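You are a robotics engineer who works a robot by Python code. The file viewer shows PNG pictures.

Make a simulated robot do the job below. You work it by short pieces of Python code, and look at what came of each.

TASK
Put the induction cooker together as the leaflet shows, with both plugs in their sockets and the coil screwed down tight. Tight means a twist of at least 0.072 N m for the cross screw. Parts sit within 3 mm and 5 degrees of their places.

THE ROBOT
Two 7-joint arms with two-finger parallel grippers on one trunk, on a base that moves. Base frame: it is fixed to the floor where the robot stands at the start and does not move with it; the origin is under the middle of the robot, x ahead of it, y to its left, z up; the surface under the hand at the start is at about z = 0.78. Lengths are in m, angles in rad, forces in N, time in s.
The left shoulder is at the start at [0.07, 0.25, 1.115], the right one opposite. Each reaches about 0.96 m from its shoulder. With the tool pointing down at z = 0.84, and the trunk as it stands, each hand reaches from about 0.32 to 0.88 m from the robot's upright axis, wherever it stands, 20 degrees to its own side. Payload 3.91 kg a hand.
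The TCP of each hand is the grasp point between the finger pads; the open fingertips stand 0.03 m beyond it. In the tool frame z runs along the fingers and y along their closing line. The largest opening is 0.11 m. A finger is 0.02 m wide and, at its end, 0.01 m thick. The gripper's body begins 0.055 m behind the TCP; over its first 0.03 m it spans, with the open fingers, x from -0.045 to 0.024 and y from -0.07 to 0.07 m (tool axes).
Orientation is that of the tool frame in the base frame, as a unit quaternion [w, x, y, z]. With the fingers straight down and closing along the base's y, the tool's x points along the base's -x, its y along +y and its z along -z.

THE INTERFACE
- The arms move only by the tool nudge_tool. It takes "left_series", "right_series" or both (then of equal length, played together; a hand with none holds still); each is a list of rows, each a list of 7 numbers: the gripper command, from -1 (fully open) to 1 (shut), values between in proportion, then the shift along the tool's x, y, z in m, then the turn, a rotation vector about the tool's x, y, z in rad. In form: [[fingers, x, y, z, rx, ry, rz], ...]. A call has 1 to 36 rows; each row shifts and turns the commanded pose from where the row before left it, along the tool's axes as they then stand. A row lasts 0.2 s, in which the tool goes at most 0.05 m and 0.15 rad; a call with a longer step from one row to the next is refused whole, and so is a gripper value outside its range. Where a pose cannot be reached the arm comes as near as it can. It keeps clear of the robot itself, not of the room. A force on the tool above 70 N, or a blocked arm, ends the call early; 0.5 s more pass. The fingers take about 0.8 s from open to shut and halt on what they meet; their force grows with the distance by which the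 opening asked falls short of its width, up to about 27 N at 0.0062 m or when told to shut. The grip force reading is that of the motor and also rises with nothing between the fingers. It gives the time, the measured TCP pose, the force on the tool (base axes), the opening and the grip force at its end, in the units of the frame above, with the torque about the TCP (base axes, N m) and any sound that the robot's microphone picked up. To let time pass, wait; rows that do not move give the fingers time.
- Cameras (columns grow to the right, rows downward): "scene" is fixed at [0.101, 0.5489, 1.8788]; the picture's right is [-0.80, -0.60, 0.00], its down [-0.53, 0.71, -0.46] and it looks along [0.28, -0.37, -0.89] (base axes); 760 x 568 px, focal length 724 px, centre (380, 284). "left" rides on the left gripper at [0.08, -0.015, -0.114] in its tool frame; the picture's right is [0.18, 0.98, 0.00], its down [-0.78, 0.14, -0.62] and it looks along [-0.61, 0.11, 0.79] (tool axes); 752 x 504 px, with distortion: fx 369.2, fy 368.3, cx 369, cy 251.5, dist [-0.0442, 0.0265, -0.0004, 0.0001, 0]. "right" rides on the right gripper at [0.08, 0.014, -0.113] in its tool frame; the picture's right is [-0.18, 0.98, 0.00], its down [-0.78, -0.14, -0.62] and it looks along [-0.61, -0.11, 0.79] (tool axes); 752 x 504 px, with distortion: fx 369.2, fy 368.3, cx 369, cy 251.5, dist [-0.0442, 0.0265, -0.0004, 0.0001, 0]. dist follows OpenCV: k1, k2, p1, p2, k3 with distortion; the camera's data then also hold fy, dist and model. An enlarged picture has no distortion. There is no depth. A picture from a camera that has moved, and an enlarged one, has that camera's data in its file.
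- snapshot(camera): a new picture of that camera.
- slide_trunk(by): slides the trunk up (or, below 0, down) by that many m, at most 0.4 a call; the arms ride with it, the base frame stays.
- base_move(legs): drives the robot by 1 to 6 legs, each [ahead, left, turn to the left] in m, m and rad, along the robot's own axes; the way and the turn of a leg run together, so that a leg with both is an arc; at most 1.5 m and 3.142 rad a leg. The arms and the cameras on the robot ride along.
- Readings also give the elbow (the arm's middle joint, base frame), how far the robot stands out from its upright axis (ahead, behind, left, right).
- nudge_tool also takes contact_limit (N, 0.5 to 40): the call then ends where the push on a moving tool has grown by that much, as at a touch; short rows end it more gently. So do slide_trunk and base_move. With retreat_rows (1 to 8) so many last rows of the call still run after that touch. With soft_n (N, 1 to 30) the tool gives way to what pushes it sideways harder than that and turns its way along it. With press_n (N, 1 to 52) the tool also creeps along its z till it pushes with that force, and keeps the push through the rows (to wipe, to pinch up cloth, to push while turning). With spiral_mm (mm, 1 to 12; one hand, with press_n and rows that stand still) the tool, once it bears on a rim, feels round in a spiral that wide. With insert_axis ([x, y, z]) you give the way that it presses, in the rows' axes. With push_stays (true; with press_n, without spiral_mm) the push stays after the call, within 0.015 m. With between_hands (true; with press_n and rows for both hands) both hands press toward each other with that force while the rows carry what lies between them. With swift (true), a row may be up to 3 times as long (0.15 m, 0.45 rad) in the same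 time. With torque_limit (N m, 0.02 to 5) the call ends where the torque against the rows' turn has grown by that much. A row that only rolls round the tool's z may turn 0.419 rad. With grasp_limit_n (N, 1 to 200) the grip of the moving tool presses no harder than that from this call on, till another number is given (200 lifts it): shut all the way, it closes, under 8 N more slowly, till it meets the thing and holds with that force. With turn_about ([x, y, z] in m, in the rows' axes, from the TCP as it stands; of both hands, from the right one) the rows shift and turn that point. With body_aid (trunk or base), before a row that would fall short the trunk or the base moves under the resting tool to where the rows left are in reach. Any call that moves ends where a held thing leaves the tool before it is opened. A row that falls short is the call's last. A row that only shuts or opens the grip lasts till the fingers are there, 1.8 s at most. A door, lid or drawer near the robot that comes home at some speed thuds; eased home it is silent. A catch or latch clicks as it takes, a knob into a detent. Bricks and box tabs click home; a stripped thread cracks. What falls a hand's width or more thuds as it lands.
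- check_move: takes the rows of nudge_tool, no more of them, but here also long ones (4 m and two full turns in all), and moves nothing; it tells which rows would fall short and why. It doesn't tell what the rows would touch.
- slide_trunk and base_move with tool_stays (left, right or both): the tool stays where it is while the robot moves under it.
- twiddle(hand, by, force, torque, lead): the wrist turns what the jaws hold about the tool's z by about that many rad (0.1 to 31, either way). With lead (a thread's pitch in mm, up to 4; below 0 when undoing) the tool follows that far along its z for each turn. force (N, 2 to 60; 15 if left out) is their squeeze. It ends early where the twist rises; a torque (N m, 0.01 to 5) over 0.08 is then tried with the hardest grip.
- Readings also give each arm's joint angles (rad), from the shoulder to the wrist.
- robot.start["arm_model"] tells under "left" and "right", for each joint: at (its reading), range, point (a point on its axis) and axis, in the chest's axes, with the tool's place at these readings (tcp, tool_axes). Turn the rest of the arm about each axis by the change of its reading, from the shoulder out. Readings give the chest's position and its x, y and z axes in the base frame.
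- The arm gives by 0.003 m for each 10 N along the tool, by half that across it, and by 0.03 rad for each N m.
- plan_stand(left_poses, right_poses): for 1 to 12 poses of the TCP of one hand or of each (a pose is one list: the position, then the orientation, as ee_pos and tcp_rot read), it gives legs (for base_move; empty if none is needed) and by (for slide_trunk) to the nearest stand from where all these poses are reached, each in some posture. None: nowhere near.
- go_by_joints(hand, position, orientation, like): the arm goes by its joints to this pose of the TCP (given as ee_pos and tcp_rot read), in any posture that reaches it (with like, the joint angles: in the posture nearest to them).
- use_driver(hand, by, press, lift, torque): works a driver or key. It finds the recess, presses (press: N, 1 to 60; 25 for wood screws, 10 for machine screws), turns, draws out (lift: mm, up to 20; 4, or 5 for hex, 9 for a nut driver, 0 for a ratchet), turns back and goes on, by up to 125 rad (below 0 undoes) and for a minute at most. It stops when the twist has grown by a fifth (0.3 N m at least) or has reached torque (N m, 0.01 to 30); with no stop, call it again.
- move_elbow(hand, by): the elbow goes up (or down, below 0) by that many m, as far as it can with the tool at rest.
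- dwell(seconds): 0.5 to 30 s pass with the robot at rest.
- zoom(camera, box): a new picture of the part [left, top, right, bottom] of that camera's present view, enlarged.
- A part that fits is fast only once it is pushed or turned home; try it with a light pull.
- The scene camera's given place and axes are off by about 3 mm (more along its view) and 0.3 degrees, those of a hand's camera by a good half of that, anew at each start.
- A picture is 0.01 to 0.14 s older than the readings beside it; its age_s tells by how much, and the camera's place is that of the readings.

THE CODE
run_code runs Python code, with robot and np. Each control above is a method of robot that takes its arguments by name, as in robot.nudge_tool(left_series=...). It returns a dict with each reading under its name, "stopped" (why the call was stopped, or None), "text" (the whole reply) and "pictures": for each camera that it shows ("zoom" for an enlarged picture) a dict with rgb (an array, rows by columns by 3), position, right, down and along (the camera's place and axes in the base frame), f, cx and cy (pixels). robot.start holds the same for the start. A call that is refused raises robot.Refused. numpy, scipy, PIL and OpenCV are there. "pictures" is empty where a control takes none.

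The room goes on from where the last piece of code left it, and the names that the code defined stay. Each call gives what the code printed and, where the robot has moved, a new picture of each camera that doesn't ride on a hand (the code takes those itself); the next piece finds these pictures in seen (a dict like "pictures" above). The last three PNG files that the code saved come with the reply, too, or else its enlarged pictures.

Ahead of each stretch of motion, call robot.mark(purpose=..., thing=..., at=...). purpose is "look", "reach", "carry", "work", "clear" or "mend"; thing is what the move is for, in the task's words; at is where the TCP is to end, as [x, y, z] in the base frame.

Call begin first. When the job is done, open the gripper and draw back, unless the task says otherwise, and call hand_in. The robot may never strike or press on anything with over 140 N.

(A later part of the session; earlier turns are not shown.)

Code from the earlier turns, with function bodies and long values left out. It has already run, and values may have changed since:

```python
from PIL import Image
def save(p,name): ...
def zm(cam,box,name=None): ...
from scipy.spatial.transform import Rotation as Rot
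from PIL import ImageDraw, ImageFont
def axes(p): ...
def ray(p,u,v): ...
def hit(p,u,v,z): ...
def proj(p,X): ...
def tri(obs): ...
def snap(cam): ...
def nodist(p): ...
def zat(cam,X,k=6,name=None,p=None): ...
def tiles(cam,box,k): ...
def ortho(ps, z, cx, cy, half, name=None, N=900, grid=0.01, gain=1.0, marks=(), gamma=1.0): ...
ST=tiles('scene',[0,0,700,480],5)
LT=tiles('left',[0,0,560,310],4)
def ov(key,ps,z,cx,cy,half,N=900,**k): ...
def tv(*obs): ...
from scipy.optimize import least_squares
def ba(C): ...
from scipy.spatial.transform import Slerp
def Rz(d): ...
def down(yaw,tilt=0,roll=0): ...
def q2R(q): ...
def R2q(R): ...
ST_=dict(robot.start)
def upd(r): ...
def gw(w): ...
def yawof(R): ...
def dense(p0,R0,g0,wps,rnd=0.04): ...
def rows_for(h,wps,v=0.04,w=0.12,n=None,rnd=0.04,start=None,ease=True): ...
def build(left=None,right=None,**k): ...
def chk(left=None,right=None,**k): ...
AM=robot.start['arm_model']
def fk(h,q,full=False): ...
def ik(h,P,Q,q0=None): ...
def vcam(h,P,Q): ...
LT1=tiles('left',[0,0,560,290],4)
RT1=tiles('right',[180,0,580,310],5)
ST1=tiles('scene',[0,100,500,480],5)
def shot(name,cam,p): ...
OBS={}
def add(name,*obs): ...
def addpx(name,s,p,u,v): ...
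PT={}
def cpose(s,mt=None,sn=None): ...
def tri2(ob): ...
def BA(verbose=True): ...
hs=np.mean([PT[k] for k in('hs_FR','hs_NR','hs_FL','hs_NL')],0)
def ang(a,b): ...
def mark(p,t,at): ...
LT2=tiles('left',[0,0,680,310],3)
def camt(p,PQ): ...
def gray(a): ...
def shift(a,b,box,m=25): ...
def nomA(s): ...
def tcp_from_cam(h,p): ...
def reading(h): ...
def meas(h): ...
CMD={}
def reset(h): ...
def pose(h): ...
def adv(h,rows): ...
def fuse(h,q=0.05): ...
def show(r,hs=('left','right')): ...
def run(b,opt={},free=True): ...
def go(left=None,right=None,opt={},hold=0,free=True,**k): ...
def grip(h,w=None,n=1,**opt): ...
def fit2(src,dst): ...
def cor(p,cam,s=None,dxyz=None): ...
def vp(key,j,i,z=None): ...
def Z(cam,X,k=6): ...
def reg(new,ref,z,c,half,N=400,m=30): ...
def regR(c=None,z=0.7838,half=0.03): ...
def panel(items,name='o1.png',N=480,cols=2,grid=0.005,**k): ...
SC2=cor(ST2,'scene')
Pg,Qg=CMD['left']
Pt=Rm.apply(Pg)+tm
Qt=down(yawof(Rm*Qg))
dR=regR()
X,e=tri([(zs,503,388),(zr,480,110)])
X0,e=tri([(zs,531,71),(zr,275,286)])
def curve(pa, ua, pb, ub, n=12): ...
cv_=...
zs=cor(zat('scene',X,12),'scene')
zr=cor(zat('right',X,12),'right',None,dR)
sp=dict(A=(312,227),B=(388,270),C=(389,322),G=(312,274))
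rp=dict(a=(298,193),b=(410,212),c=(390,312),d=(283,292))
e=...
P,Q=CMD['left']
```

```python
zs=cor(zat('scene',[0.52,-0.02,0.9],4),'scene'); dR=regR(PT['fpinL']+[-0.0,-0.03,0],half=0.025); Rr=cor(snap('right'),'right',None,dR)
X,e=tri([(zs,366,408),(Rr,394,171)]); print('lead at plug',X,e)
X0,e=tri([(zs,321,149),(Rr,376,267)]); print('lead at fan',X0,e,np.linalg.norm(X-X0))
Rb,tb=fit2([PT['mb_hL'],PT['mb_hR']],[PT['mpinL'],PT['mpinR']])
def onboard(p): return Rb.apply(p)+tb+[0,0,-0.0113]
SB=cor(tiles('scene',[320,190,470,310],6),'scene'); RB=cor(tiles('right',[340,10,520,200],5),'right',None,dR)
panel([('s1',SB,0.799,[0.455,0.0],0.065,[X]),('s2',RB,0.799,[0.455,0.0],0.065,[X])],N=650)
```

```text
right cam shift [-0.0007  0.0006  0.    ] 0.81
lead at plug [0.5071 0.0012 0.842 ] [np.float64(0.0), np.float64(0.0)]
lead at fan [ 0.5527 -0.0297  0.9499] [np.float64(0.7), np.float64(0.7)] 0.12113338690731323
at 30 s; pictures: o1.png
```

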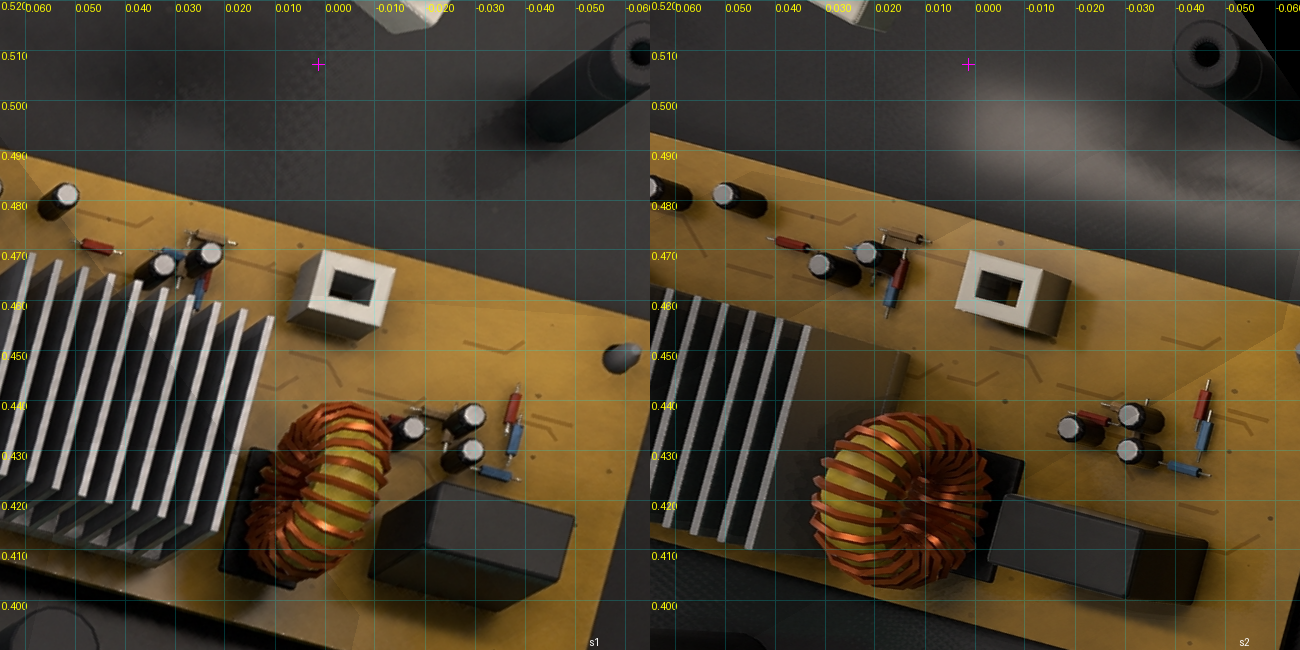

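```python
wp=[([0.547,-0.071,0.955],Qt),([0.548,-0.070,0.932],Qt),([0.58,-0.056,0.908],Qt),([Pt[0],Pt[1]-0.002,0.88],Qt),([Pt[0],Pt[1],0.842],Qt)]
c=chk(left=wp,v=0.02,rnd=0.015)
if 'every row' in c['text']:
    r=go(left=wp,v=0.02,rnd=0.015)
    save(snap('left'),'l.png'); zat('right',[0.5,-0.02,0.8],3,'z1.png'); zat('scene',[0.5,-0.02,0.8],5,'z2.png')
```

```text
rows 12
every row is in reach
t 33.7 stopped: None
left read [ 0.5978 -0.0397  0.8429] cmd [ 0.5985 -0.0401  0.8424] yaw -14.93/-14.84 z [ 0.0022  0.0017 -1.    ] F [0.3, -0.6, -0.9] T [0.01, -0.01, -0.01] w 0.086 g 26.7 elb [0.4564, 0.303, 1.0317]
left joints allow a turn about the tool's z of: [4.014, -2.269]
at 34 s; pictures: scene, l.png, z1.png, z2.png
```

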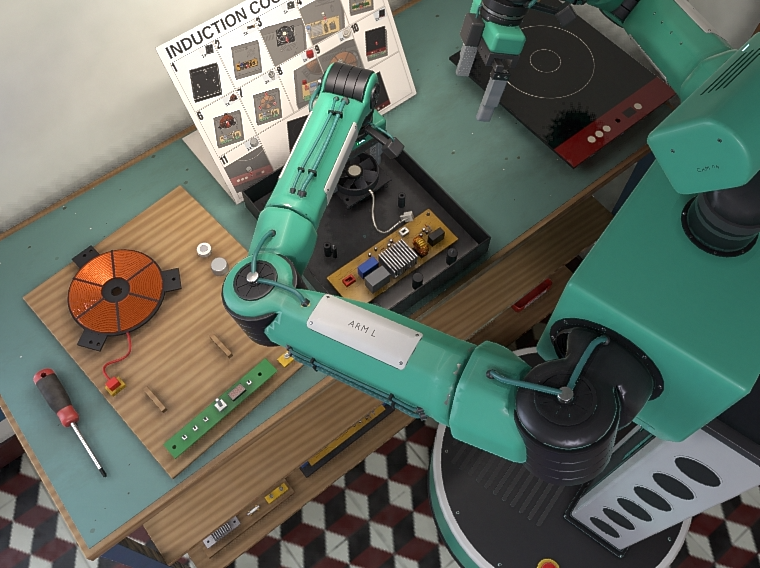

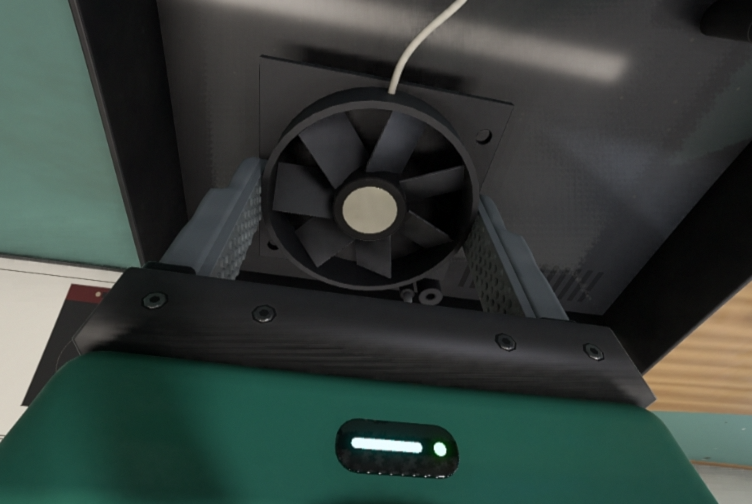

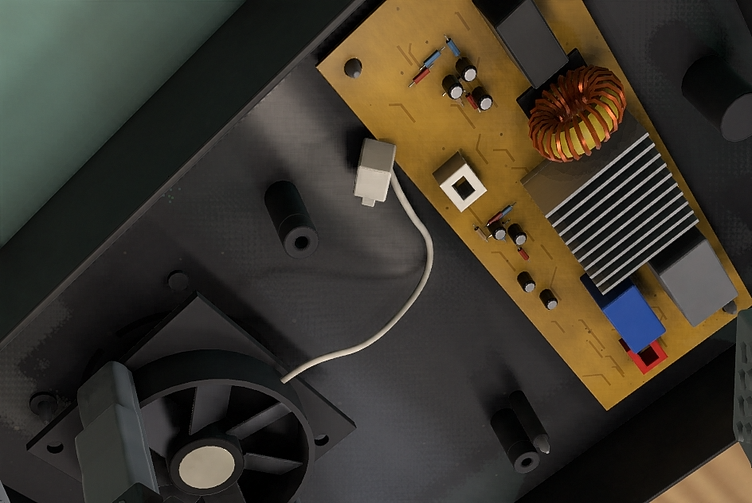

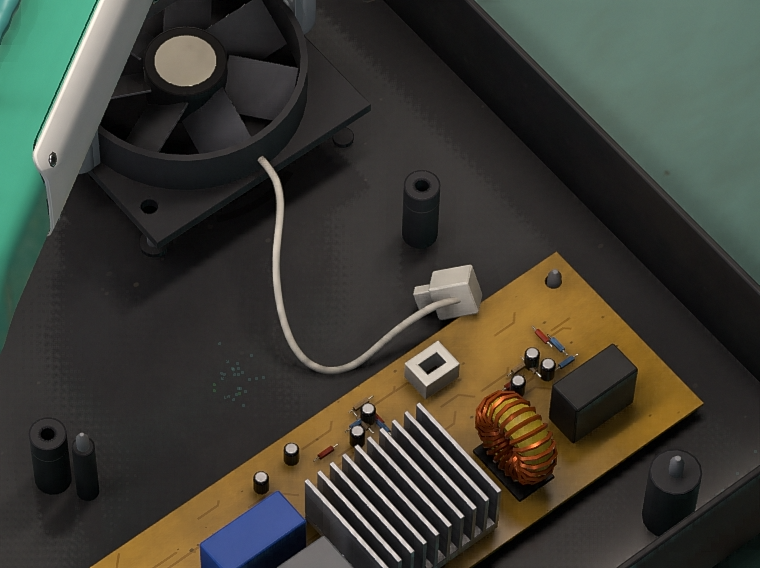

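```python
dR=regR([0.47,0.06,0],half=0.03) if False else dR
zf=CMD['left'][0][2]-(Pg[2]-0.7885); print(zf)
hL=np.r_[PT['fpinL'][:2],zf];hR=np.r_[PT['fpinR'][:2],zf]
pR=PT['postR'];pL=PT['postL']
panel([('p1',Z('scene',hL),zf,hL,0.015,[hL]),('p2',cor(zat('right',hL),'right',None,dR),zf,hL,0.015,[hL]),('p3',cor(zat('right',hR),'right',None,dR),zf,hR,0.015,[hR]),
('p4',Z('scene',pR),pR[2],pR,0.015,[pR]),('p5',cor(zat('right',pR),'right',None,dR),pR[2],pR,0.015,[pR]),('p6',cor(zat('right',pL),'right',None,dR),pL[2],pL,0.015,[pL])],cols=3,N=420,gamma=0.6)
```

```text
0.8089617075028415
at 34 s; pictures: o1.png
```

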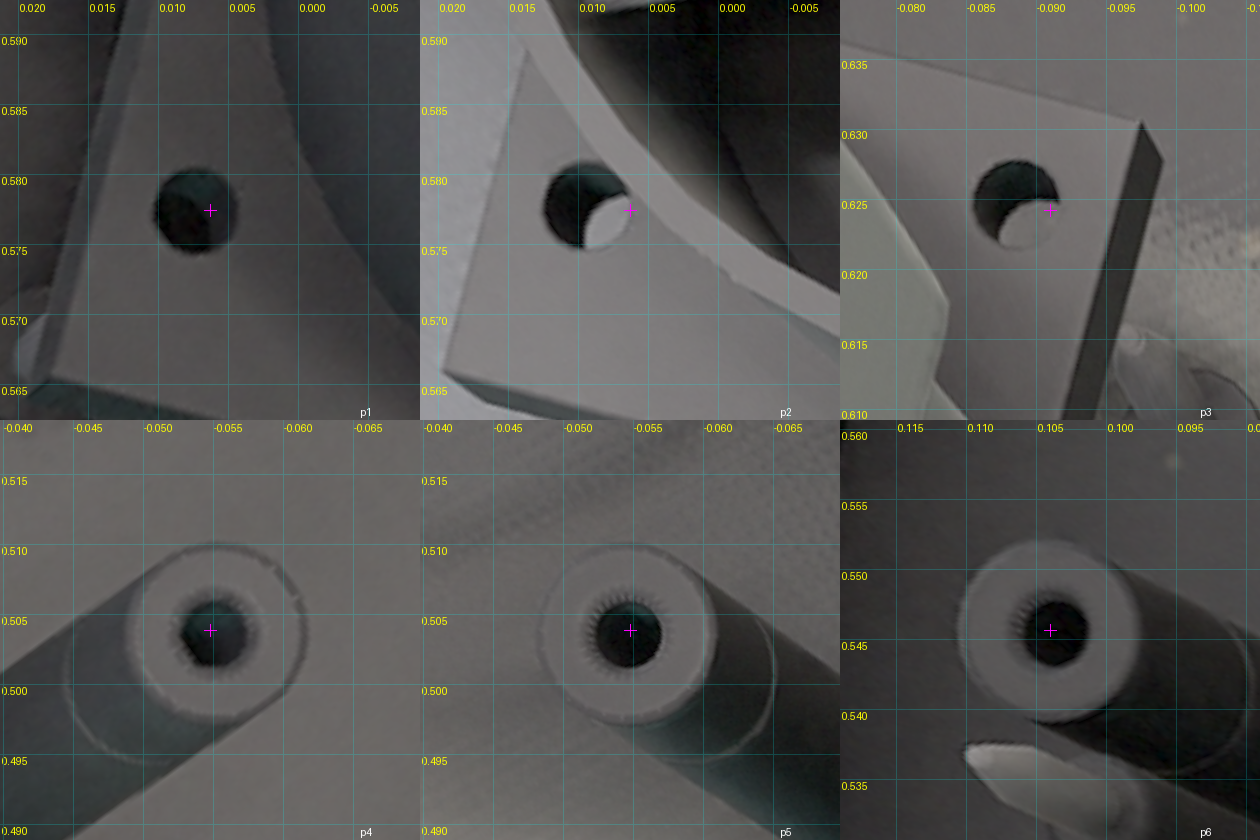

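```python
P,Q=CMD['left']; P1=P+[0.0005,-0.0018,-0.005]
r=go(left=[(P1,Q),(P1+[0,0,-0.021],Q)],v=0.004,rnd=0.002,opt=dict(contact_limit=8))
zf=0.7892; hL=np.r_[PT['fpinL'][:2],zf];hR=np.r_[PT['fpinR'][:2],zf]
panel([('p1',Z('scene',hL),zf,hL,0.015,[hL]),('p2',cor(zat('right',hL),'right',None,dR),zf,hL,0.015,[hL]),('p3',cor(zat('right',hR),'right',None,dR),zf,hR,0.015,[hR])],cols=3,N=420,gamma=0.6)
zat('right',[0.48,-0.02,0.8],5,'z1.png'); zat('scene',[0.48,-0.02,0.8],8,'z2.png')
```

```text
t 36.1 stopped: stopped in row 9 (left hand): the force on the tool changed by as much as was asked; the commanded pose now lies on the row's line, as far along as the tool got
left read [ 0.6001 -0.0435  0.8213] cmd [ 0.6003 -0.043   0.8211] yaw -14.82/-14.78 z [ 0.0022  0.0017 -1.    ] F [1.5, 1.2, 1.0] T [-0.04, 0.07, 0.01] w 0.086 g 27.5 elb [0.4574, 0.3005, 1.0233]
left joints allow a turn about the tool's z of: [3.84, -2.094]|stopped in row 9 (left hand): the force on the tool changed by as much as was asked; the commanded pose now lies on the row's line, as far along as the tool got
at 36 s; pictures: scene, o1.png, z1.png, z2.png
```

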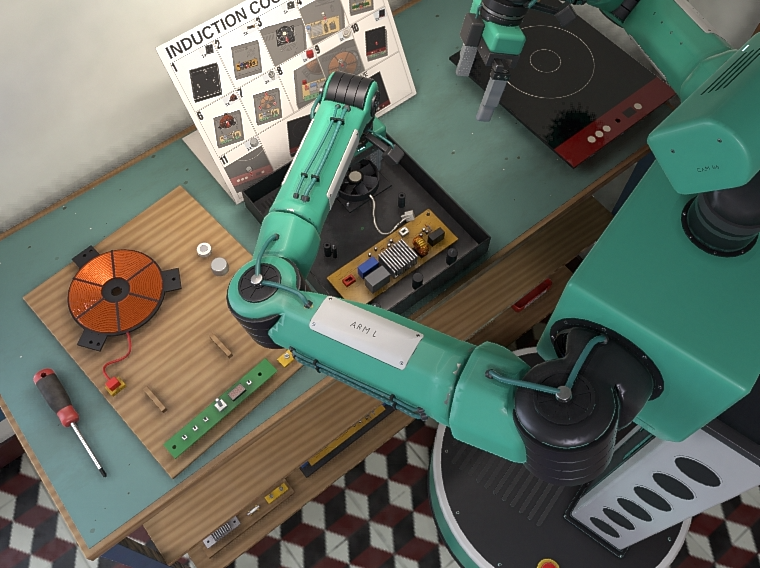

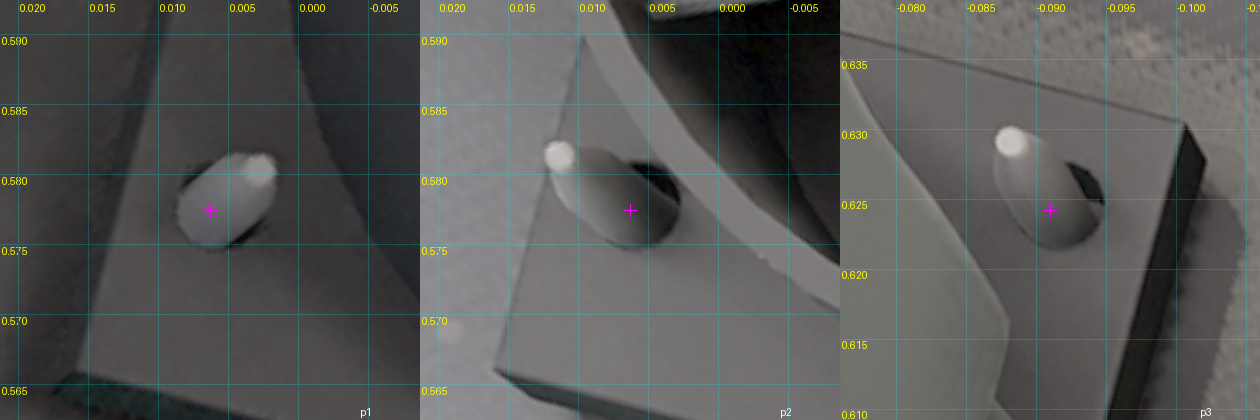

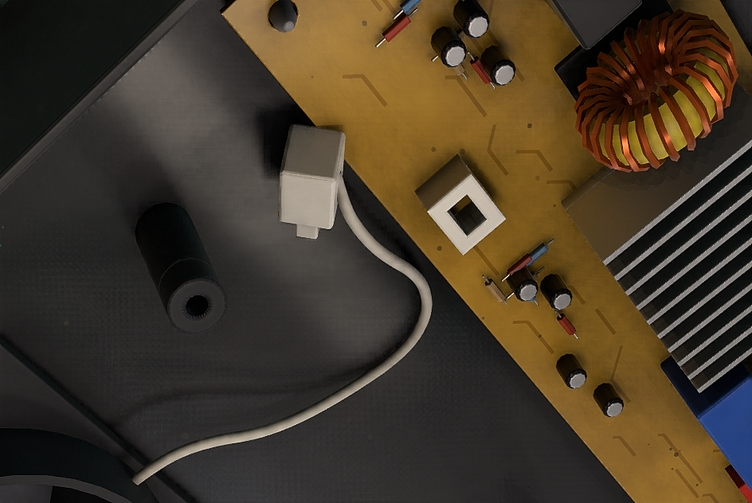

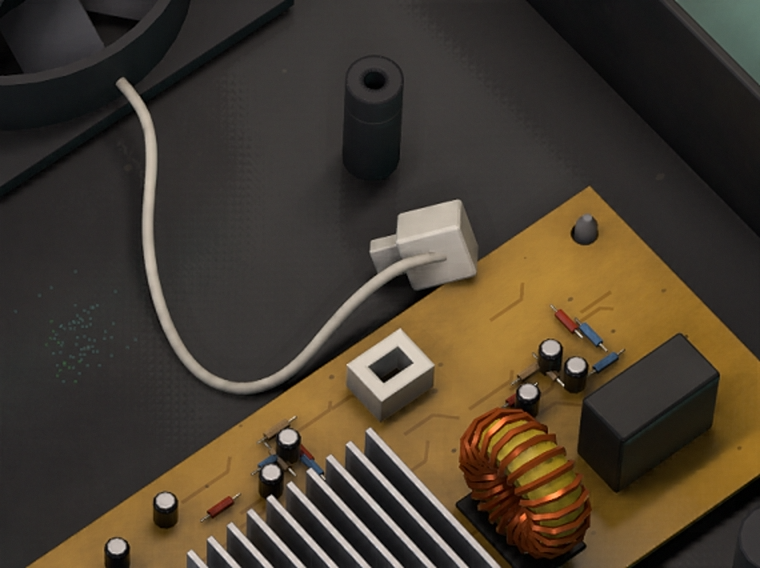

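```python
zs=cor(zat('scene',[0.48,-0.02,0.8],8),'scene'); zr=cor(zat('right',[0.48,-0.02,0.8],5),'right',None,dR)
X,e=tri([(zs,438,257),(zr,341,172)]); print(X,e)
zs=cor(zat('scene',X,24,'z2.png'),'scene'); zr=cor(zat('right',X,14,'z1.png'),'right',None,dR)
```

```text
[ 0.4702 -0.0352  0.7968] [np.float64(1.0), np.float64(1.0)]
at 36 s; pictures: z2.png, z1.png
```

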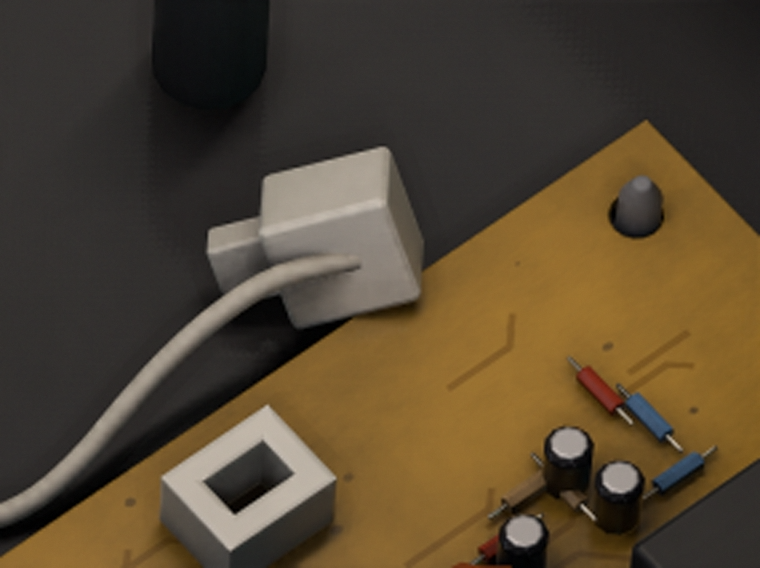

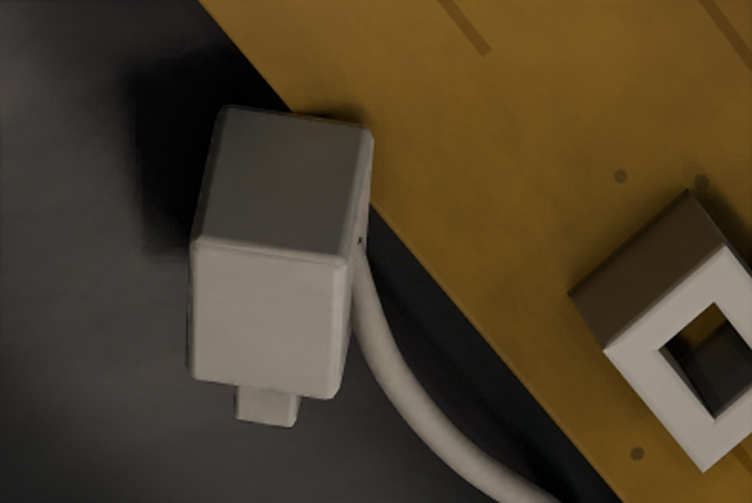

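```python
def fitbox(obs,X,dims=None,d0=(0.014,0.013,0.016)):
    # obs: (picture,(sx,sy,sz),u,v); local axes: x toward the lead, y across, z away from the tongue
    best=None
    for R0_ in Rot.create_group('O'):
        def f(x):
            R=Rot.from_rotvec(x[3:6])*R0_; d=np.array(dims) if dims is not None else x[6:9]; r=[]
            for p,s,u,v in obs:
                o,dd=ray(p,u,v); r+=list(np.cross(x[:3]+R.apply(np.array(s)*d/2)-o,dd)*1000)
            return np.r_[r,(x[6:9]-d0)*30]
        s=least_squares(f,np.r_[X,0,0,0,d0],x_scale=[.001]*3+[.1]*3+[.001]*3,bounds=([-9]*6+[0.002]*3,[9]*6+[0.5]*3))
        if best is None or s.cost<best[0]: best=(s.cost,s.x[:3],Rot.from_rotvec(s.x[3:6])*R0_,s.x[6:9])
    print('rms',np.sqrt(2*best[0]/len(obs)),'c',best[1],'dims',best[3]); print('lead',best[2].apply([1,0,0]),'across',best[2].apply([0,1,0]),'up',best[2].apply([0,0,1])); return best[1],best[2]
for s in(1,-1):
    ob=[(zs,(-1,s,-1),263,177),(zs,(-1,s,1),388,146),(zs,(1,s,1),387,203),(zs,(1,s,-1),262,233),(zs,(1,-s,1),421,298),(zs,(1,-s,-1),297,329),(zs,(-1,-s,1),424,243),
    (zr,(-1,s,1),192,239),(zr,(1,s,1),347,259),(zr,(1,s,-1),338,400),(zr,(-1,s,-1),188,378),(zr,(-1,-s,1),223,103),(zr,(1,-s,1),375,127)]
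    res=fitbox(ob,X)
    if s==1: res1=res
print(tri([(zs,209,229),(zr,235,418)]),tri([(zs,208,254),(zr,295,427)]))
```

```text
rms 4.72928902689685 c [ 0.4727 -0.0383  0.7986] dims [0.0106 0.0109 0.0143]
lead [-0.1458  0.7062 -0.6928] across [ 0.8852 -0.2196 -0.4101] up [-0.4417 -0.6731 -0.5931]
rms 0.14335153523167185 c [ 0.4738 -0.039   0.7946] dims [0.0116 0.0131 0.0145]
lead [-0.4959  0.7603  0.4196] across [-0.5005  0.1447 -0.8535] up [-0.7096 -0.6333  0.3088]
(array([ 0.4872, -0.0324,  0.792 ]), [np.float64(0.1), np.float64(0.1)]) (array([ 0.4848, -0.0287,  0.7939]), [np.float64(0.0), np.float64(0.0)])
at 36 s; pictures: none, as the robot has not moved
```

```python
PLUG=res
add('rimFR',('d',1057,190),('e',1041,194),('i',958,163)); add('rimFR2',('e',1041,194),('i',958,163))
SC1=cor(ST1,'scene'); RC1=cor(RT1,'right','R1')
print(tri2(OBS['rimFR']),tri2(OBS['rimFR2']))
zr_=0.829
panel([('w1',SC1,zr_,[0.39,0.17],0.04,[PT['cpinL']]),('w2',SC1,zr_,[0.35,-0.05],0.04,[PT['cpinR']]),('w3',SC1,zr_,[0.72,0.11],0.04,[]),('w4',SC1,zr_,[0.65,-0.15],0.04,[]),('w5',RC1,zr_,[0.65,-0.15],0.04,[]),('w6',RC1,zr_,[0.38,0.06],0.04,[PT['cpostM']])],cols=3,N=440,gamma=0.6)
panel([('w7',SC2,0.8018,[0.50,0.42],0.11,[PT['shaft']])],name='o2.png',N=1100,cols=1)
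```

```text
[ 0.6563 -0.1544  0.8292] [ 0.6554 -0.1545  0.8304]
at 36 s; pictures: o1.png, o2.png
```

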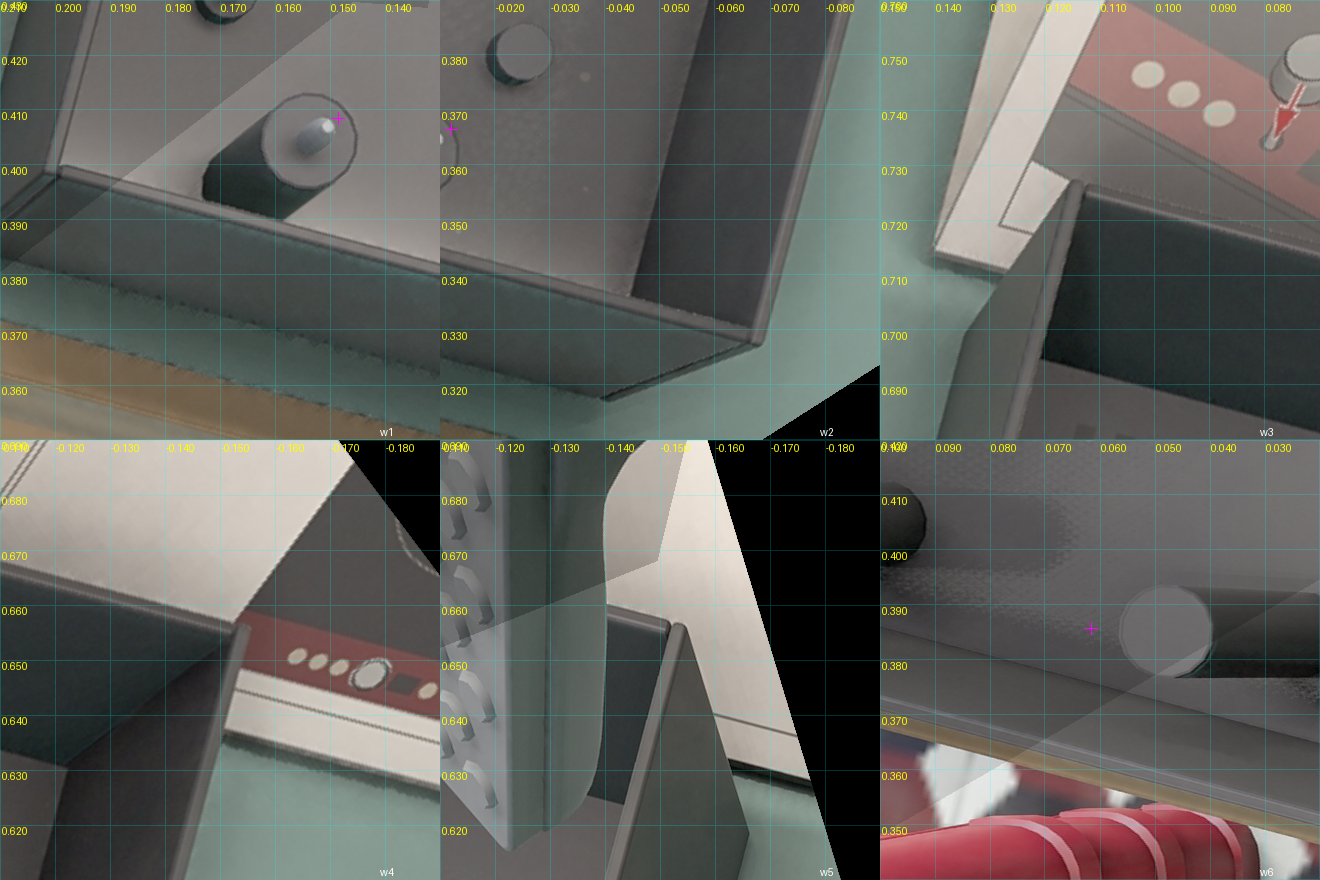

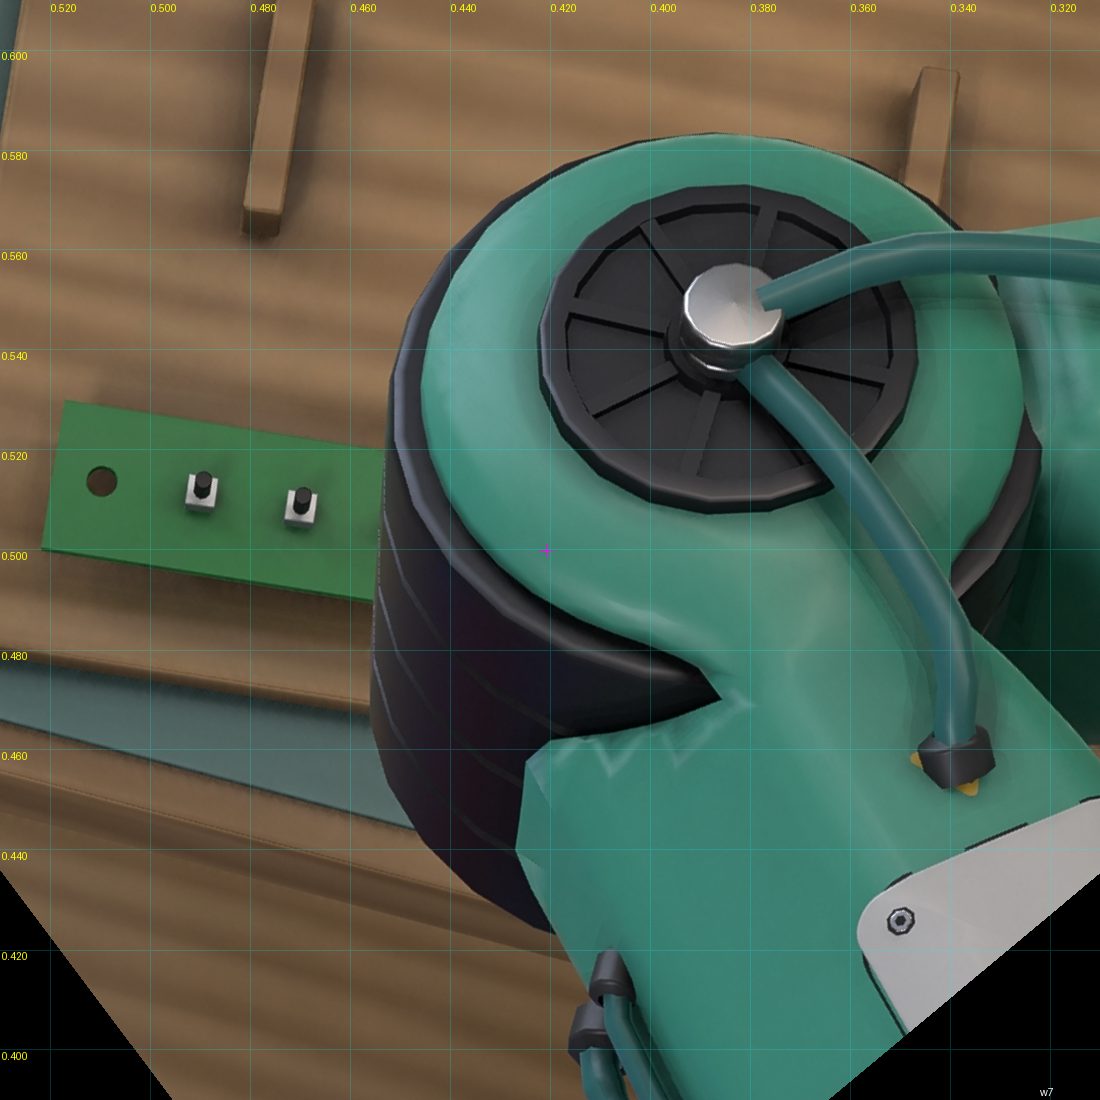

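```python
RIM=dict(NL=np.array([0.3985,0.2020,0.8295]),NR=np.array([0.327,-0.0685,0.8295]),FL=np.array([0.7275,0.1155,0.8295]),FR=np.array([0.656,-0.1548,0.8295]))
SC0=cor(ST,'scene');LC0=cor(LT,'left','L0');LC1=cor(LT1,'left','L1');LC2=cor(LT2,'left')
c=[0.495,0.40]
panel([('w1',SC0,0.81,c,0.04,[]),('w2',LC0,0.81,c,0.04,[]),('w3',LC1,0.81,c,0.04,[]),('w4',LC2,0.81,c,0.04,[])],cols=2,N=600,gamma=0.7)
```

```text
at 36 s; pictures: o1.png
```

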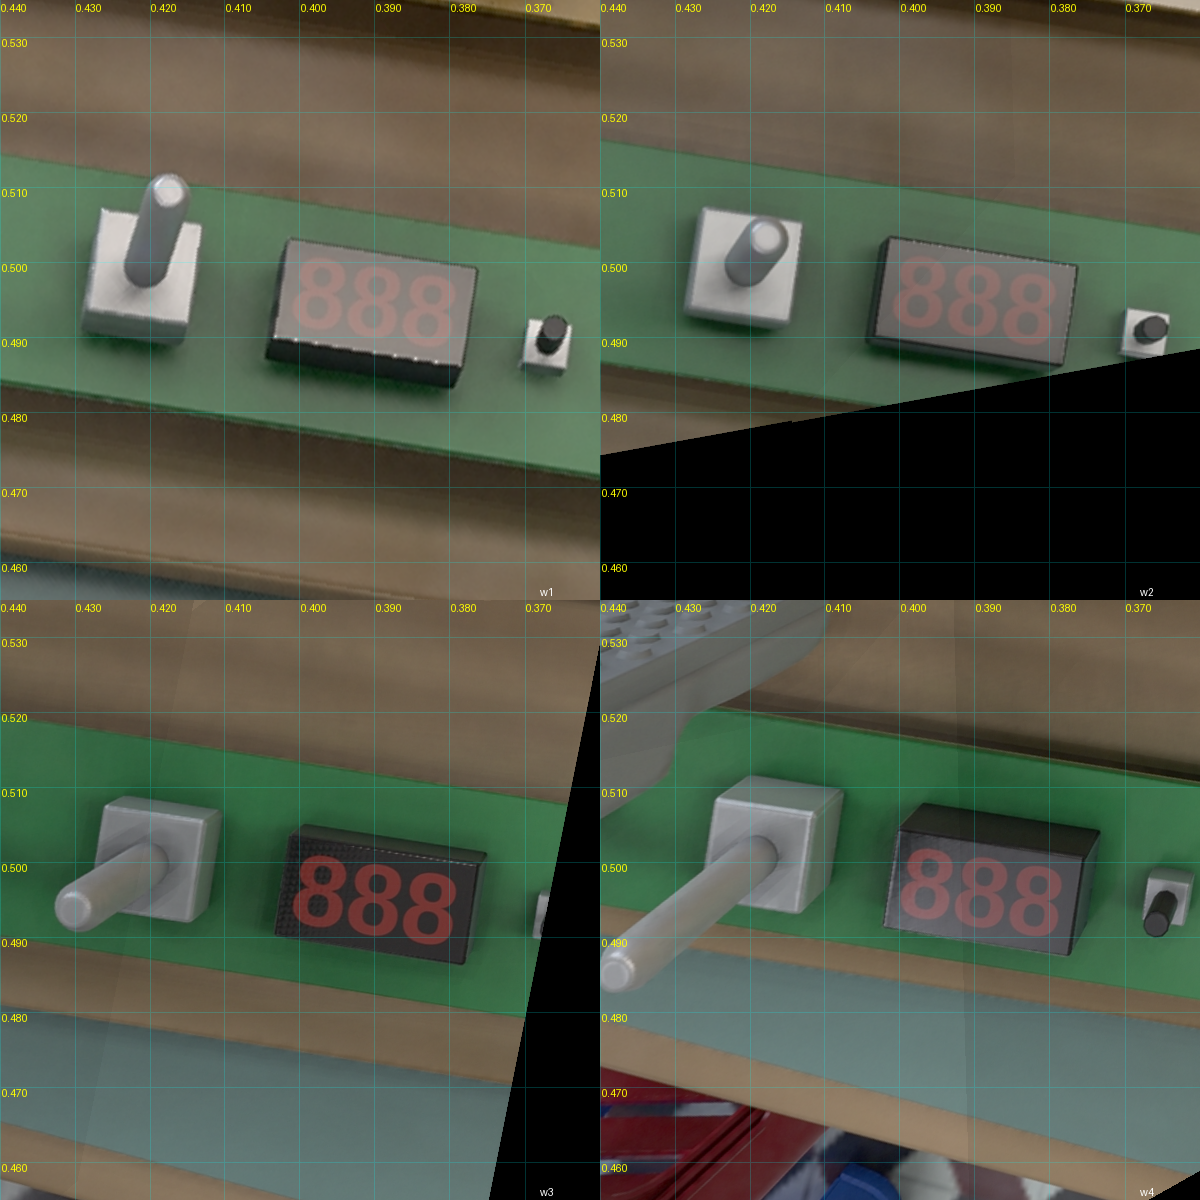

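```python
reset('right'); P,Q=CMD['right']; print(P,Q.as_matrix())
def box_edges(lo,hi):
    c=np.array([[x,y,z] for x in(lo[0],hi[0]) for y in(lo[1],hi[1]) for z in(lo[2],hi[2])])
    return [(c[i],c[j]) for i in range(8) for j in range(i+1,8) if bin(i^j).count('1')==1]
def hand_boxes(w):
    B=[]
    for s in(1,-1):
        for t,z0,z1,hw in((0.010,0.008,0.03,0.010),(0.017,-0.055,0.008,0.011)):
            ys=sorted([s*w/2,s*(w/2+t)]); B.append(([-hw,ys[0],z0],[hw,ys[1],z1]))
    B.append(([-0.045,-0.07,-0.085],[0.024,0.07,-0.055]))
    return B
def draw_hand(p,P,Q,w,name,extra=()):
    im=Image.fromarray(p['rgb']); d=ImageDraw.Draw(im)
    for lo,hi in hand_boxes(w):
        for a,b in box_edges(lo,hi):
            uv=proj(p,P+Q.apply(np.array([a,b]))); d.line([tuple(x) for x in uv],fill=(255,255,0))
    for a,b in extra:
        uv=proj(p,np.array([a,b])); d.line([tuple(x) for x in uv],fill=(255,0,255))
    im.save(name)
z=cor(zm('scene',[420,0,590,127]),'scene'); draw_hand(z,P,Q,0.11,'z1.png')
z=cor(zm('right',[130,120,680,400]),'right'); P_,Q_=tcp_from_cam('right',snap('right')); draw_hand(z,P_,Q_,0.11,'z2.png')
```

```text
[ 0.4448 -0.16    1.053 ] [[-0.693  -0.7209  0.0061]
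 [-0.6762  0.653   0.341 ]
 [-0.2498  0.2322 -0.94  ]]
at 36 s; pictures: z1.png, z2.png
```

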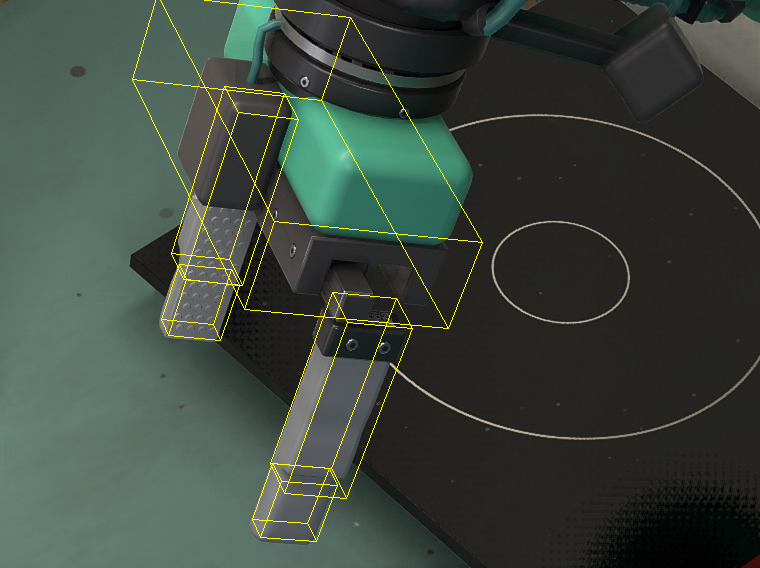

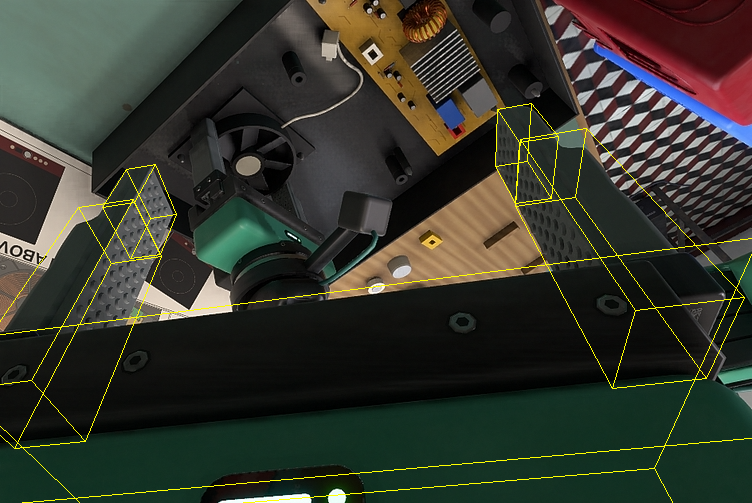

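```python
SY=-14.82; RS=Rz(SY); SCn=np.array([0.5272,0.0236,0.])
def S2W(p): return SCn+RS.apply(p)
def W2S(p): return RS.inv().apply(np.array(p)-SCn)
def obox(c,size,R): return ('b',np.array(c,float),np.array(size,float)/2,R)
def ocyl(c,r,z1): return ('c',np.array(c[:2]),r,z1)
OB={'table':obox([0.6,0,0.68],[2,2,0.2],RS),'floor':obox(S2W([0,0,0.7819]),[0.34,0.28,0.0038],RS)}
for n,(c,s) in dict(wN=([-0.16875,0],[.0025,.28]),wF=([0.16875,0],[.0025,.28]),wL=([0,.13875],[.34,.0025]),wR=([0,-.13875],[.34,.0025])).items(): OB[n]=obox(S2W(c+[0.805]),s+[0.05],RS)
def bcomp(c,size): 
    p=onboard(np.array([c[0],c[1],0.8])); return obox([p[0],p[1],0.79+size[2]/2],size,RS)
OB['mb']=obox(np.r_[(PT['mpinL']+PT['mpinR'])[:2]/2,0.789],[0.08,0.226,0.002],RS)
OB['hs']=bcomp(hs,[0.044,0.050,0.026]); OB['toroid']=bcomp([0.560,0.368],[0.032,0.018,0.03]); OB['relay']=bcomp([0.555,0.331],[0.016,0.027,0.023])
OB['gray']=bcomp([0.574,0.464],[0.023,0.038,0.025]); OB['blue']=bcomp([0.601,0.459],[0.016,0.034,0.02])
WS=np.array([0.4625,-0.0053,0.799]); OB['wsock']=obox([WS[0],WS[1],0.7945],[0.012,0.015,0.009],RS)
for n in('postF','postL','postR'): OB[n]=ocyl(PT[n],0.0065,0.8142)
for n in('pinF','pinL'): OB[n]=ocyl(PT[n],0.003,0.8225)
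for n in('cpostM','cpostL','cpostR'): OB[n]=ocyl(PT[n],0.0085,0.8145)
OB['fan']=ocyl([0.5985,-0.042],0.044,0.807)
def sdf(o,X):
    if o[0]=='b':
        q=np.abs(o[3].inv().apply(X-o[1]))-o[2]; return np.linalg.norm(np.maximum(q,0),axis=1)+np.minimum(q.max(1),0)
    q=np.stack([np.linalg.norm(X[:,:2]-o[1],axis=1)-o[2],X[:,2]-o[3]],-1); return np.linalg.norm(np.maximum(q,0),axis=1)+np.minimum(q.max(1),0)
def boxpts(lo,hi,st):
    g=[np.linspace(lo[k],hi[k],max(2,int((hi[k]-lo[k])/st)+2)) for k in range(3)]; X=np.stack(np.meshgrid(*g,indexing='ij'),-1).reshape(-1,3)
    return X[((X==np.array(lo))|(X==np.array(hi))).any(1)]
def handpts(h,w):
    B=hand_boxes(w); s=1 if h=='right' else -1
    return dict(fing=np.vstack([boxpts(*b,0.002) for b in B[:4]]),body=np.vstack([boxpts(*B[4],0.005),boxpts([-0.045,-0.06,-0.2],[0.045,0.06,-0.085],0.01)]),cam=boxpts([0.06,s*0.014-0.022,-0.15],[0.115,s*0.014+0.022,-0.10],0.005))
def clear(h,P,Q,w,skip=(),n=5,obs=None):
    out=[]
    for part,X in handpts(h,w).items():
        X=P+Q.apply(X)
        for k,o in (obs or OB).items():
            if k not in skip: out.append((round(float(sdf(o,X).min())*1000,1),part,k))
    return sorted(out)[:n]
def plug_grip(phi,depth,sx=0.0):
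    f=np.radians(phi); a=np.array([0,np.sin(f),-np.cos(f)]); x=np.array([0,np.cos(f),np.sin(f)]); apex=np.array([0,-0.0066,0.0073])
    return apex+(depth-0.03)*a+sx*x, Rot.from_matrix(np.array([x,np.cross(a,x),a]).T)
cP,RP=PLUG
for phi in(30,35,40,45):
    p,R=plug_grip(phi,0.006,-0.002)
    Pk,Qk=cP+RP.apply(p),RP*R; ci=WS+[0,0,0.0073]; Pi,Qi=ci+RS.apply(p),RS*R
    print(phi,'pick',clear('right',Pk,Qk,0.018),'\n   ins',clear('right',Pi,Qi,0.018))
    q1,e1=ik('right',Pk,Qk); q2,e2=ik('right',Pi,Qi,q1); print('   ',q1,round(e1,2),fk('right',q1,True)[2][3],'\n   ',q2,round(e2,2),fk('right',q2,True)[2][3])
```

```text
30 pick [(-0.9, 'fing', 'wR'), (1.8, 'fing', 'floor'), (4.5, 'fing', 'postR'), (5.6, 'fing', 'table'), (7.3, 'fing', 'mb')] 
   ins [(6.9, 'fing', 'wsock'), (9.5, 'fing', 'toroid'), (12.4, 'fing', 'mb'), (12.5, 'fing', 'relay'), (17.0, 'fing', 'hs')]
    [ 0.4697  0.663  -0.8484  2.2377 -2.3619  1.1257 -2.4345] 0.0 [ 0.2295 -0.4871  0.8356] 
    [ 0.2748 -0.013  -0.4007  2.1398 -2.594   1.9871 -0.5755] 0.0 [ 0.1971 -0.2395  0.7398]
35 pick [(-0.1, 'fing', 'wR'), (2.0, 'fing', 'floor'), (4.7, 'fing', 'postR'), (5.8, 'fing', 'table'), (7.0, 'fing', 'mb')] 
   ins [(6.3, 'fing', 'wsock'), (9.5, 'fing', 'toroid'), (11.5, 'fing', 'relay'), (11.8, 'fing', 'mb'), (17.0, 'fing', 'hs')]
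    [ 0.5444  0.662  -0.8826  2.2087 -2.2663  1.1861 -2.4384] 0.0 [ 0.25   -0.4865  0.8475] 
    [ 0.2327 -0.0096 -0.3587  2.1557 -2.5484  1.917  -0.6086] 0.0 [ 0.1813 -0.2416  0.7348]
40 pick [(2.3, 'fing', 'floor'), (3.1, 'fing', 'wR'), (5.0, 'fing', 'postR'), (6.1, 'fing', 'table'), (6.7, 'fing', 'mb')] 
   ins [(5.5, 'fing', 'wsock'), (9.5, 'fing', 'toroid'), (10.7, 'fing', 'relay'), (11.3, 'fing', 'mb'), (13.9, 'body', 'wR')]
    [ 0.6111  0.6534 -0.9117  2.1743 -2.1746  1.247  -2.4474] 0.0 [ 0.2686 -0.4834  0.858 ] 
    [ 0.222   0.079  -0.3758  2.1663 -2.4344  1.7841 -0.5661] 0.0 [ 0.1769 -0.2767  0.7341]
45 pick [(2.7, 'fing', 'floor'), (5.3, 'fing', 'postR'), (6.2, 'fing', 'wR'), (6.3, 'fing', 'mb'), (6.5, 'fing', 'table')] 
   ins [(4.8, 'fing', 'wsock'), (6.2, 'body', 'wR'), (9.5, 'fing', 'toroid'), (10.0, 'fing', 'relay'), (10.9, 'fing', 'mb')]
    [ 0.6705  0.6389 -0.9372  2.1349 -2.0882  1.3085 -2.4593] 0.0 [ 0.2856 -0.4784  0.8672] 
    [ 0.1969  0.134  -0.3728  2.1712 -2.3534  1.6663 -0.5678] 0.0 [ 0.1668 -0.2987  0.7334]
at 36 s; pictures: none, as the robot has not moved
```

```python
WALLP=np.array([0.33,-0.5544,0]); WALLN=RS.apply([0,1,0])   # elbow centre line at which the wall was touched
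def ikz(h,P,Q,ze,q0):
    q0=np.array(q0,float); rg=np.array(AM[h]['range']); lo,hi=rg[:,0]+0.02,rg[:,1]-0.02
    def f(q):
        p,R,pts=fk(h,q,True); return np.r_[(p-P)*100,(R*Q.inv()).as_rotvec()*30,(pts[3][2]-ze)*20,(q-q0)*0.01]
    s=least_squares(f,np.clip(q0,lo+1e-3,hi-1e-3),bounds=(lo,hi)); return s.x,float(np.linalg.norm(s.fun[:6]))
def scan(h,P,Q,q0,zs=(0.9,0.95,1.0,1.05,1.1,1.2)):
    for ze in zs:
        q,e=ikz(h,P,Q,ze,q0); el=fk(h,q,True)[2][3]; print('  ',np.round(q,2),round(e,2),'elbow',np.round(el,3),'wall %.3f'%((el-WALLP)@WALLN))
p,R=plug_grip(42,0.006,-0.002)
Pk,Qk=cP+RP.apply(p),RP*R; ci=WS+[0,0,0.0073]; Pi,Qi=ci+RS.apply(p),RS*R
q0=ST_['right_joint angles']; print(q0,ST_['right_elbow'],(np.array(ST_['right_elbow'])-WALLP)@WALLN)
scan('right',Pk,Qk,q0); print(); scan('right',Pi,Qi,np.array(q0)+[0,0,0,0,0,0,2])
print(chk(right=[(Pk-0.05*Qk.apply([0,0,1]),Qk),(Pk,Qk),(Pk+[0,0,0.03],Qk),(Pi+[0,0,0.03],Qi),(Pi,Qi)],w=0.2).keys())
```

```text
[1.176, 0.747, -0.731, 2.197, -1.417, 1.847, -2.562] [0.3539, -0.5136, 1.0199] 0.04555597295711399
   [ 0.77  0.71 -1.08  2.16 -2.11  1.16 -2.38] 0.0 elbow [ 0.296 -0.502  0.9  ] wall 0.042
   [ 0.96  0.77 -1.3   2.16 -2.07  1.02 -2.29] 0.0 elbow [ 0.32  -0.518  0.95 ] wall 0.033
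   [ 1.15  0.79 -1.53  2.16 -2.06  0.89 -2.2 ] 0.0 elbow [ 0.341 -0.524  1.   ] wall 0.033
   [ 1.35  0.78 -1.76  2.16 -2.05  0.75 -2.11] 0.0 elbow [ 0.361 -0.521  1.05 ] wall 0.040
   [ 1.53  0.74 -1.97  2.16 -2.07  0.62 -1.99] 0.0 elbow [ 0.378 -0.51   1.1  ] wall 0.055
   [ 1.85  0.57 -2.35  2.16 -2.28  0.35 -1.6 ] 0.0 elbow [ 0.406 -0.458  1.2  ] wall 0.112

   [ 0.79  0.69 -1.13  2.17 -2.09  1.06 -0.04] 0.0 elbow [ 0.303 -0.495  0.9  ] wall 0.051
   [ 0.98  0.74 -1.35  2.17 -2.07  0.92  0.06] 0.0 elbow [ 0.329 -0.509  0.95 ] wall 0.044
   [ 1.17  0.76 -1.57  2.17 -2.07  0.79  0.16] 0.0 elbow [ 0.351 -0.514  1.   ] wall 0.045
   [ 1.36  0.74 -1.78  2.17 -2.09  0.66  0.27] 0.0 elbow [ 0.371 -0.51   1.05 ] wall 0.054
   [ 1.54  0.7  -1.99  2.17 -2.14  0.53  0.4 ] 0.0 elbow [ 0.388 -0.497  1.1  ] wall 0.070
   [ 1.84  0.53 -2.35  2.17 -2.52  0.28  0.98] 0.0 elbow [ 0.415 -0.443  1.2  ] wall 0.130
rows 21
every row is in reach
dict_keys(['stopped', 'text', 'every row is in reach', 'pictures'])
at 36 s; pictures: scene
```

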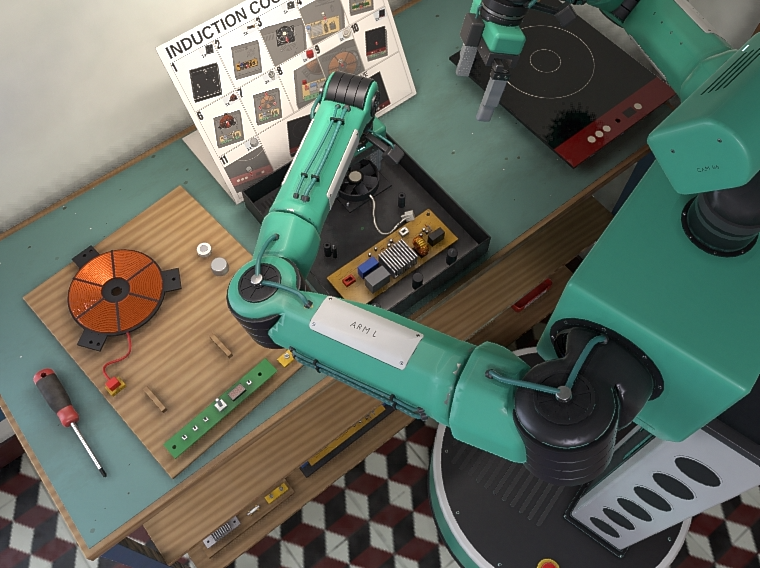

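```python
P,Q=CMD['left']; mark('clear','fan',P+[0,0,0.07])
print(clear('left',P,Q,0.096,skip=('fan',)))
r=grip('left',0.096)
ak=Qk.apply([0,0,1]); Pr,Qr=CMD['right']
Hc=np.array([PT['shaft'][0],PT['shaft'][1],0.90])
wl=[(P+[0,0,0.075],Q,gw(0.096)),([0.52,0.36,0.93],down(-10),gw(0.04)),(Hc,down(-9),gw(0.03))]
wr=[([0.47,-0.115,0.99],Slerp([0,1],Rot.concatenate([Qr,Qk]))(0.5),gw(0.07)),(Pk-0.10*ak+[0.01,0.01,0.02],Qk,gw(0.024))]
b=build(left=wl,right=wr); 
q=np.array(ST_['right_joint angles']);Pp,Qq=Pr,Qr
for row in b['right_series']:
    Pp=Pp+Qq.apply(row[1:4]);Qq=Qq*Rot.from_rotvec(row[4:7]); q,e=ik('right',Pp,Qq,q); el=fk('right',q,True)[2][3]; print(np.round(el,3),round((el-WALLP)@WALLN,3))
chk(left=wl,right=wr)
```

```text
[(7.2, 'fing', 'floor'), (11.0, 'fing', 'table'), (26.8, 'fing', 'wR'), (34.9, 'fing', 'postF'), (41.2, 'fing', 'pinF')]
t 36.8 stopped: None
left read [ 0.5982 -0.0432  0.8211] cmd [ 0.6003 -0.043   0.8211] yaw -14.82/-14.78 z [ 0.0003  0.002  -1.    ] F [-0.7, 0.3, 0.9] T [0.02, 0.0, 0.01] w 0.0963 g 0.1 elb [0.4574, 0.3005, 1.0233]
left joints allow a turn about the tool's z of: [3.84, -2.094]|left_mean force: [-0.07, 0.18, 0.29]|right_mean force: [-0.06, -0.28, -0.11]
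[ 0.357 -0.513  1.013] 0.047
[ 0.356 -0.512  1.007] 0.048
[ 0.354 -0.51   1.001] 0.049
[ 0.353 -0.509  0.994] 0.05
[ 0.351 -0.507  0.987] 0.051
[ 0.349 -0.506  0.98 ] 0.051
[ 0.345 -0.506  0.973] 0.051
[ 0.341 -0.506  0.965] 0.05
[ 0.336 -0.506  0.958] 0.048
[ 0.33  -0.508  0.95 ] 0.045
[ 0.323 -0.51   0.943] 0.041
[ 0.315 -0.512  0.936] 0.037
[ 0.307 -0.515  0.928] 0.033
[ 0.299 -0.517  0.922] 0.028
[ 0.293 -0.518  0.917] 0.026
[ 0.29  -0.519  0.915] 0.024
rows 16
every row is in reach
at 37 s; pictures: scene
```

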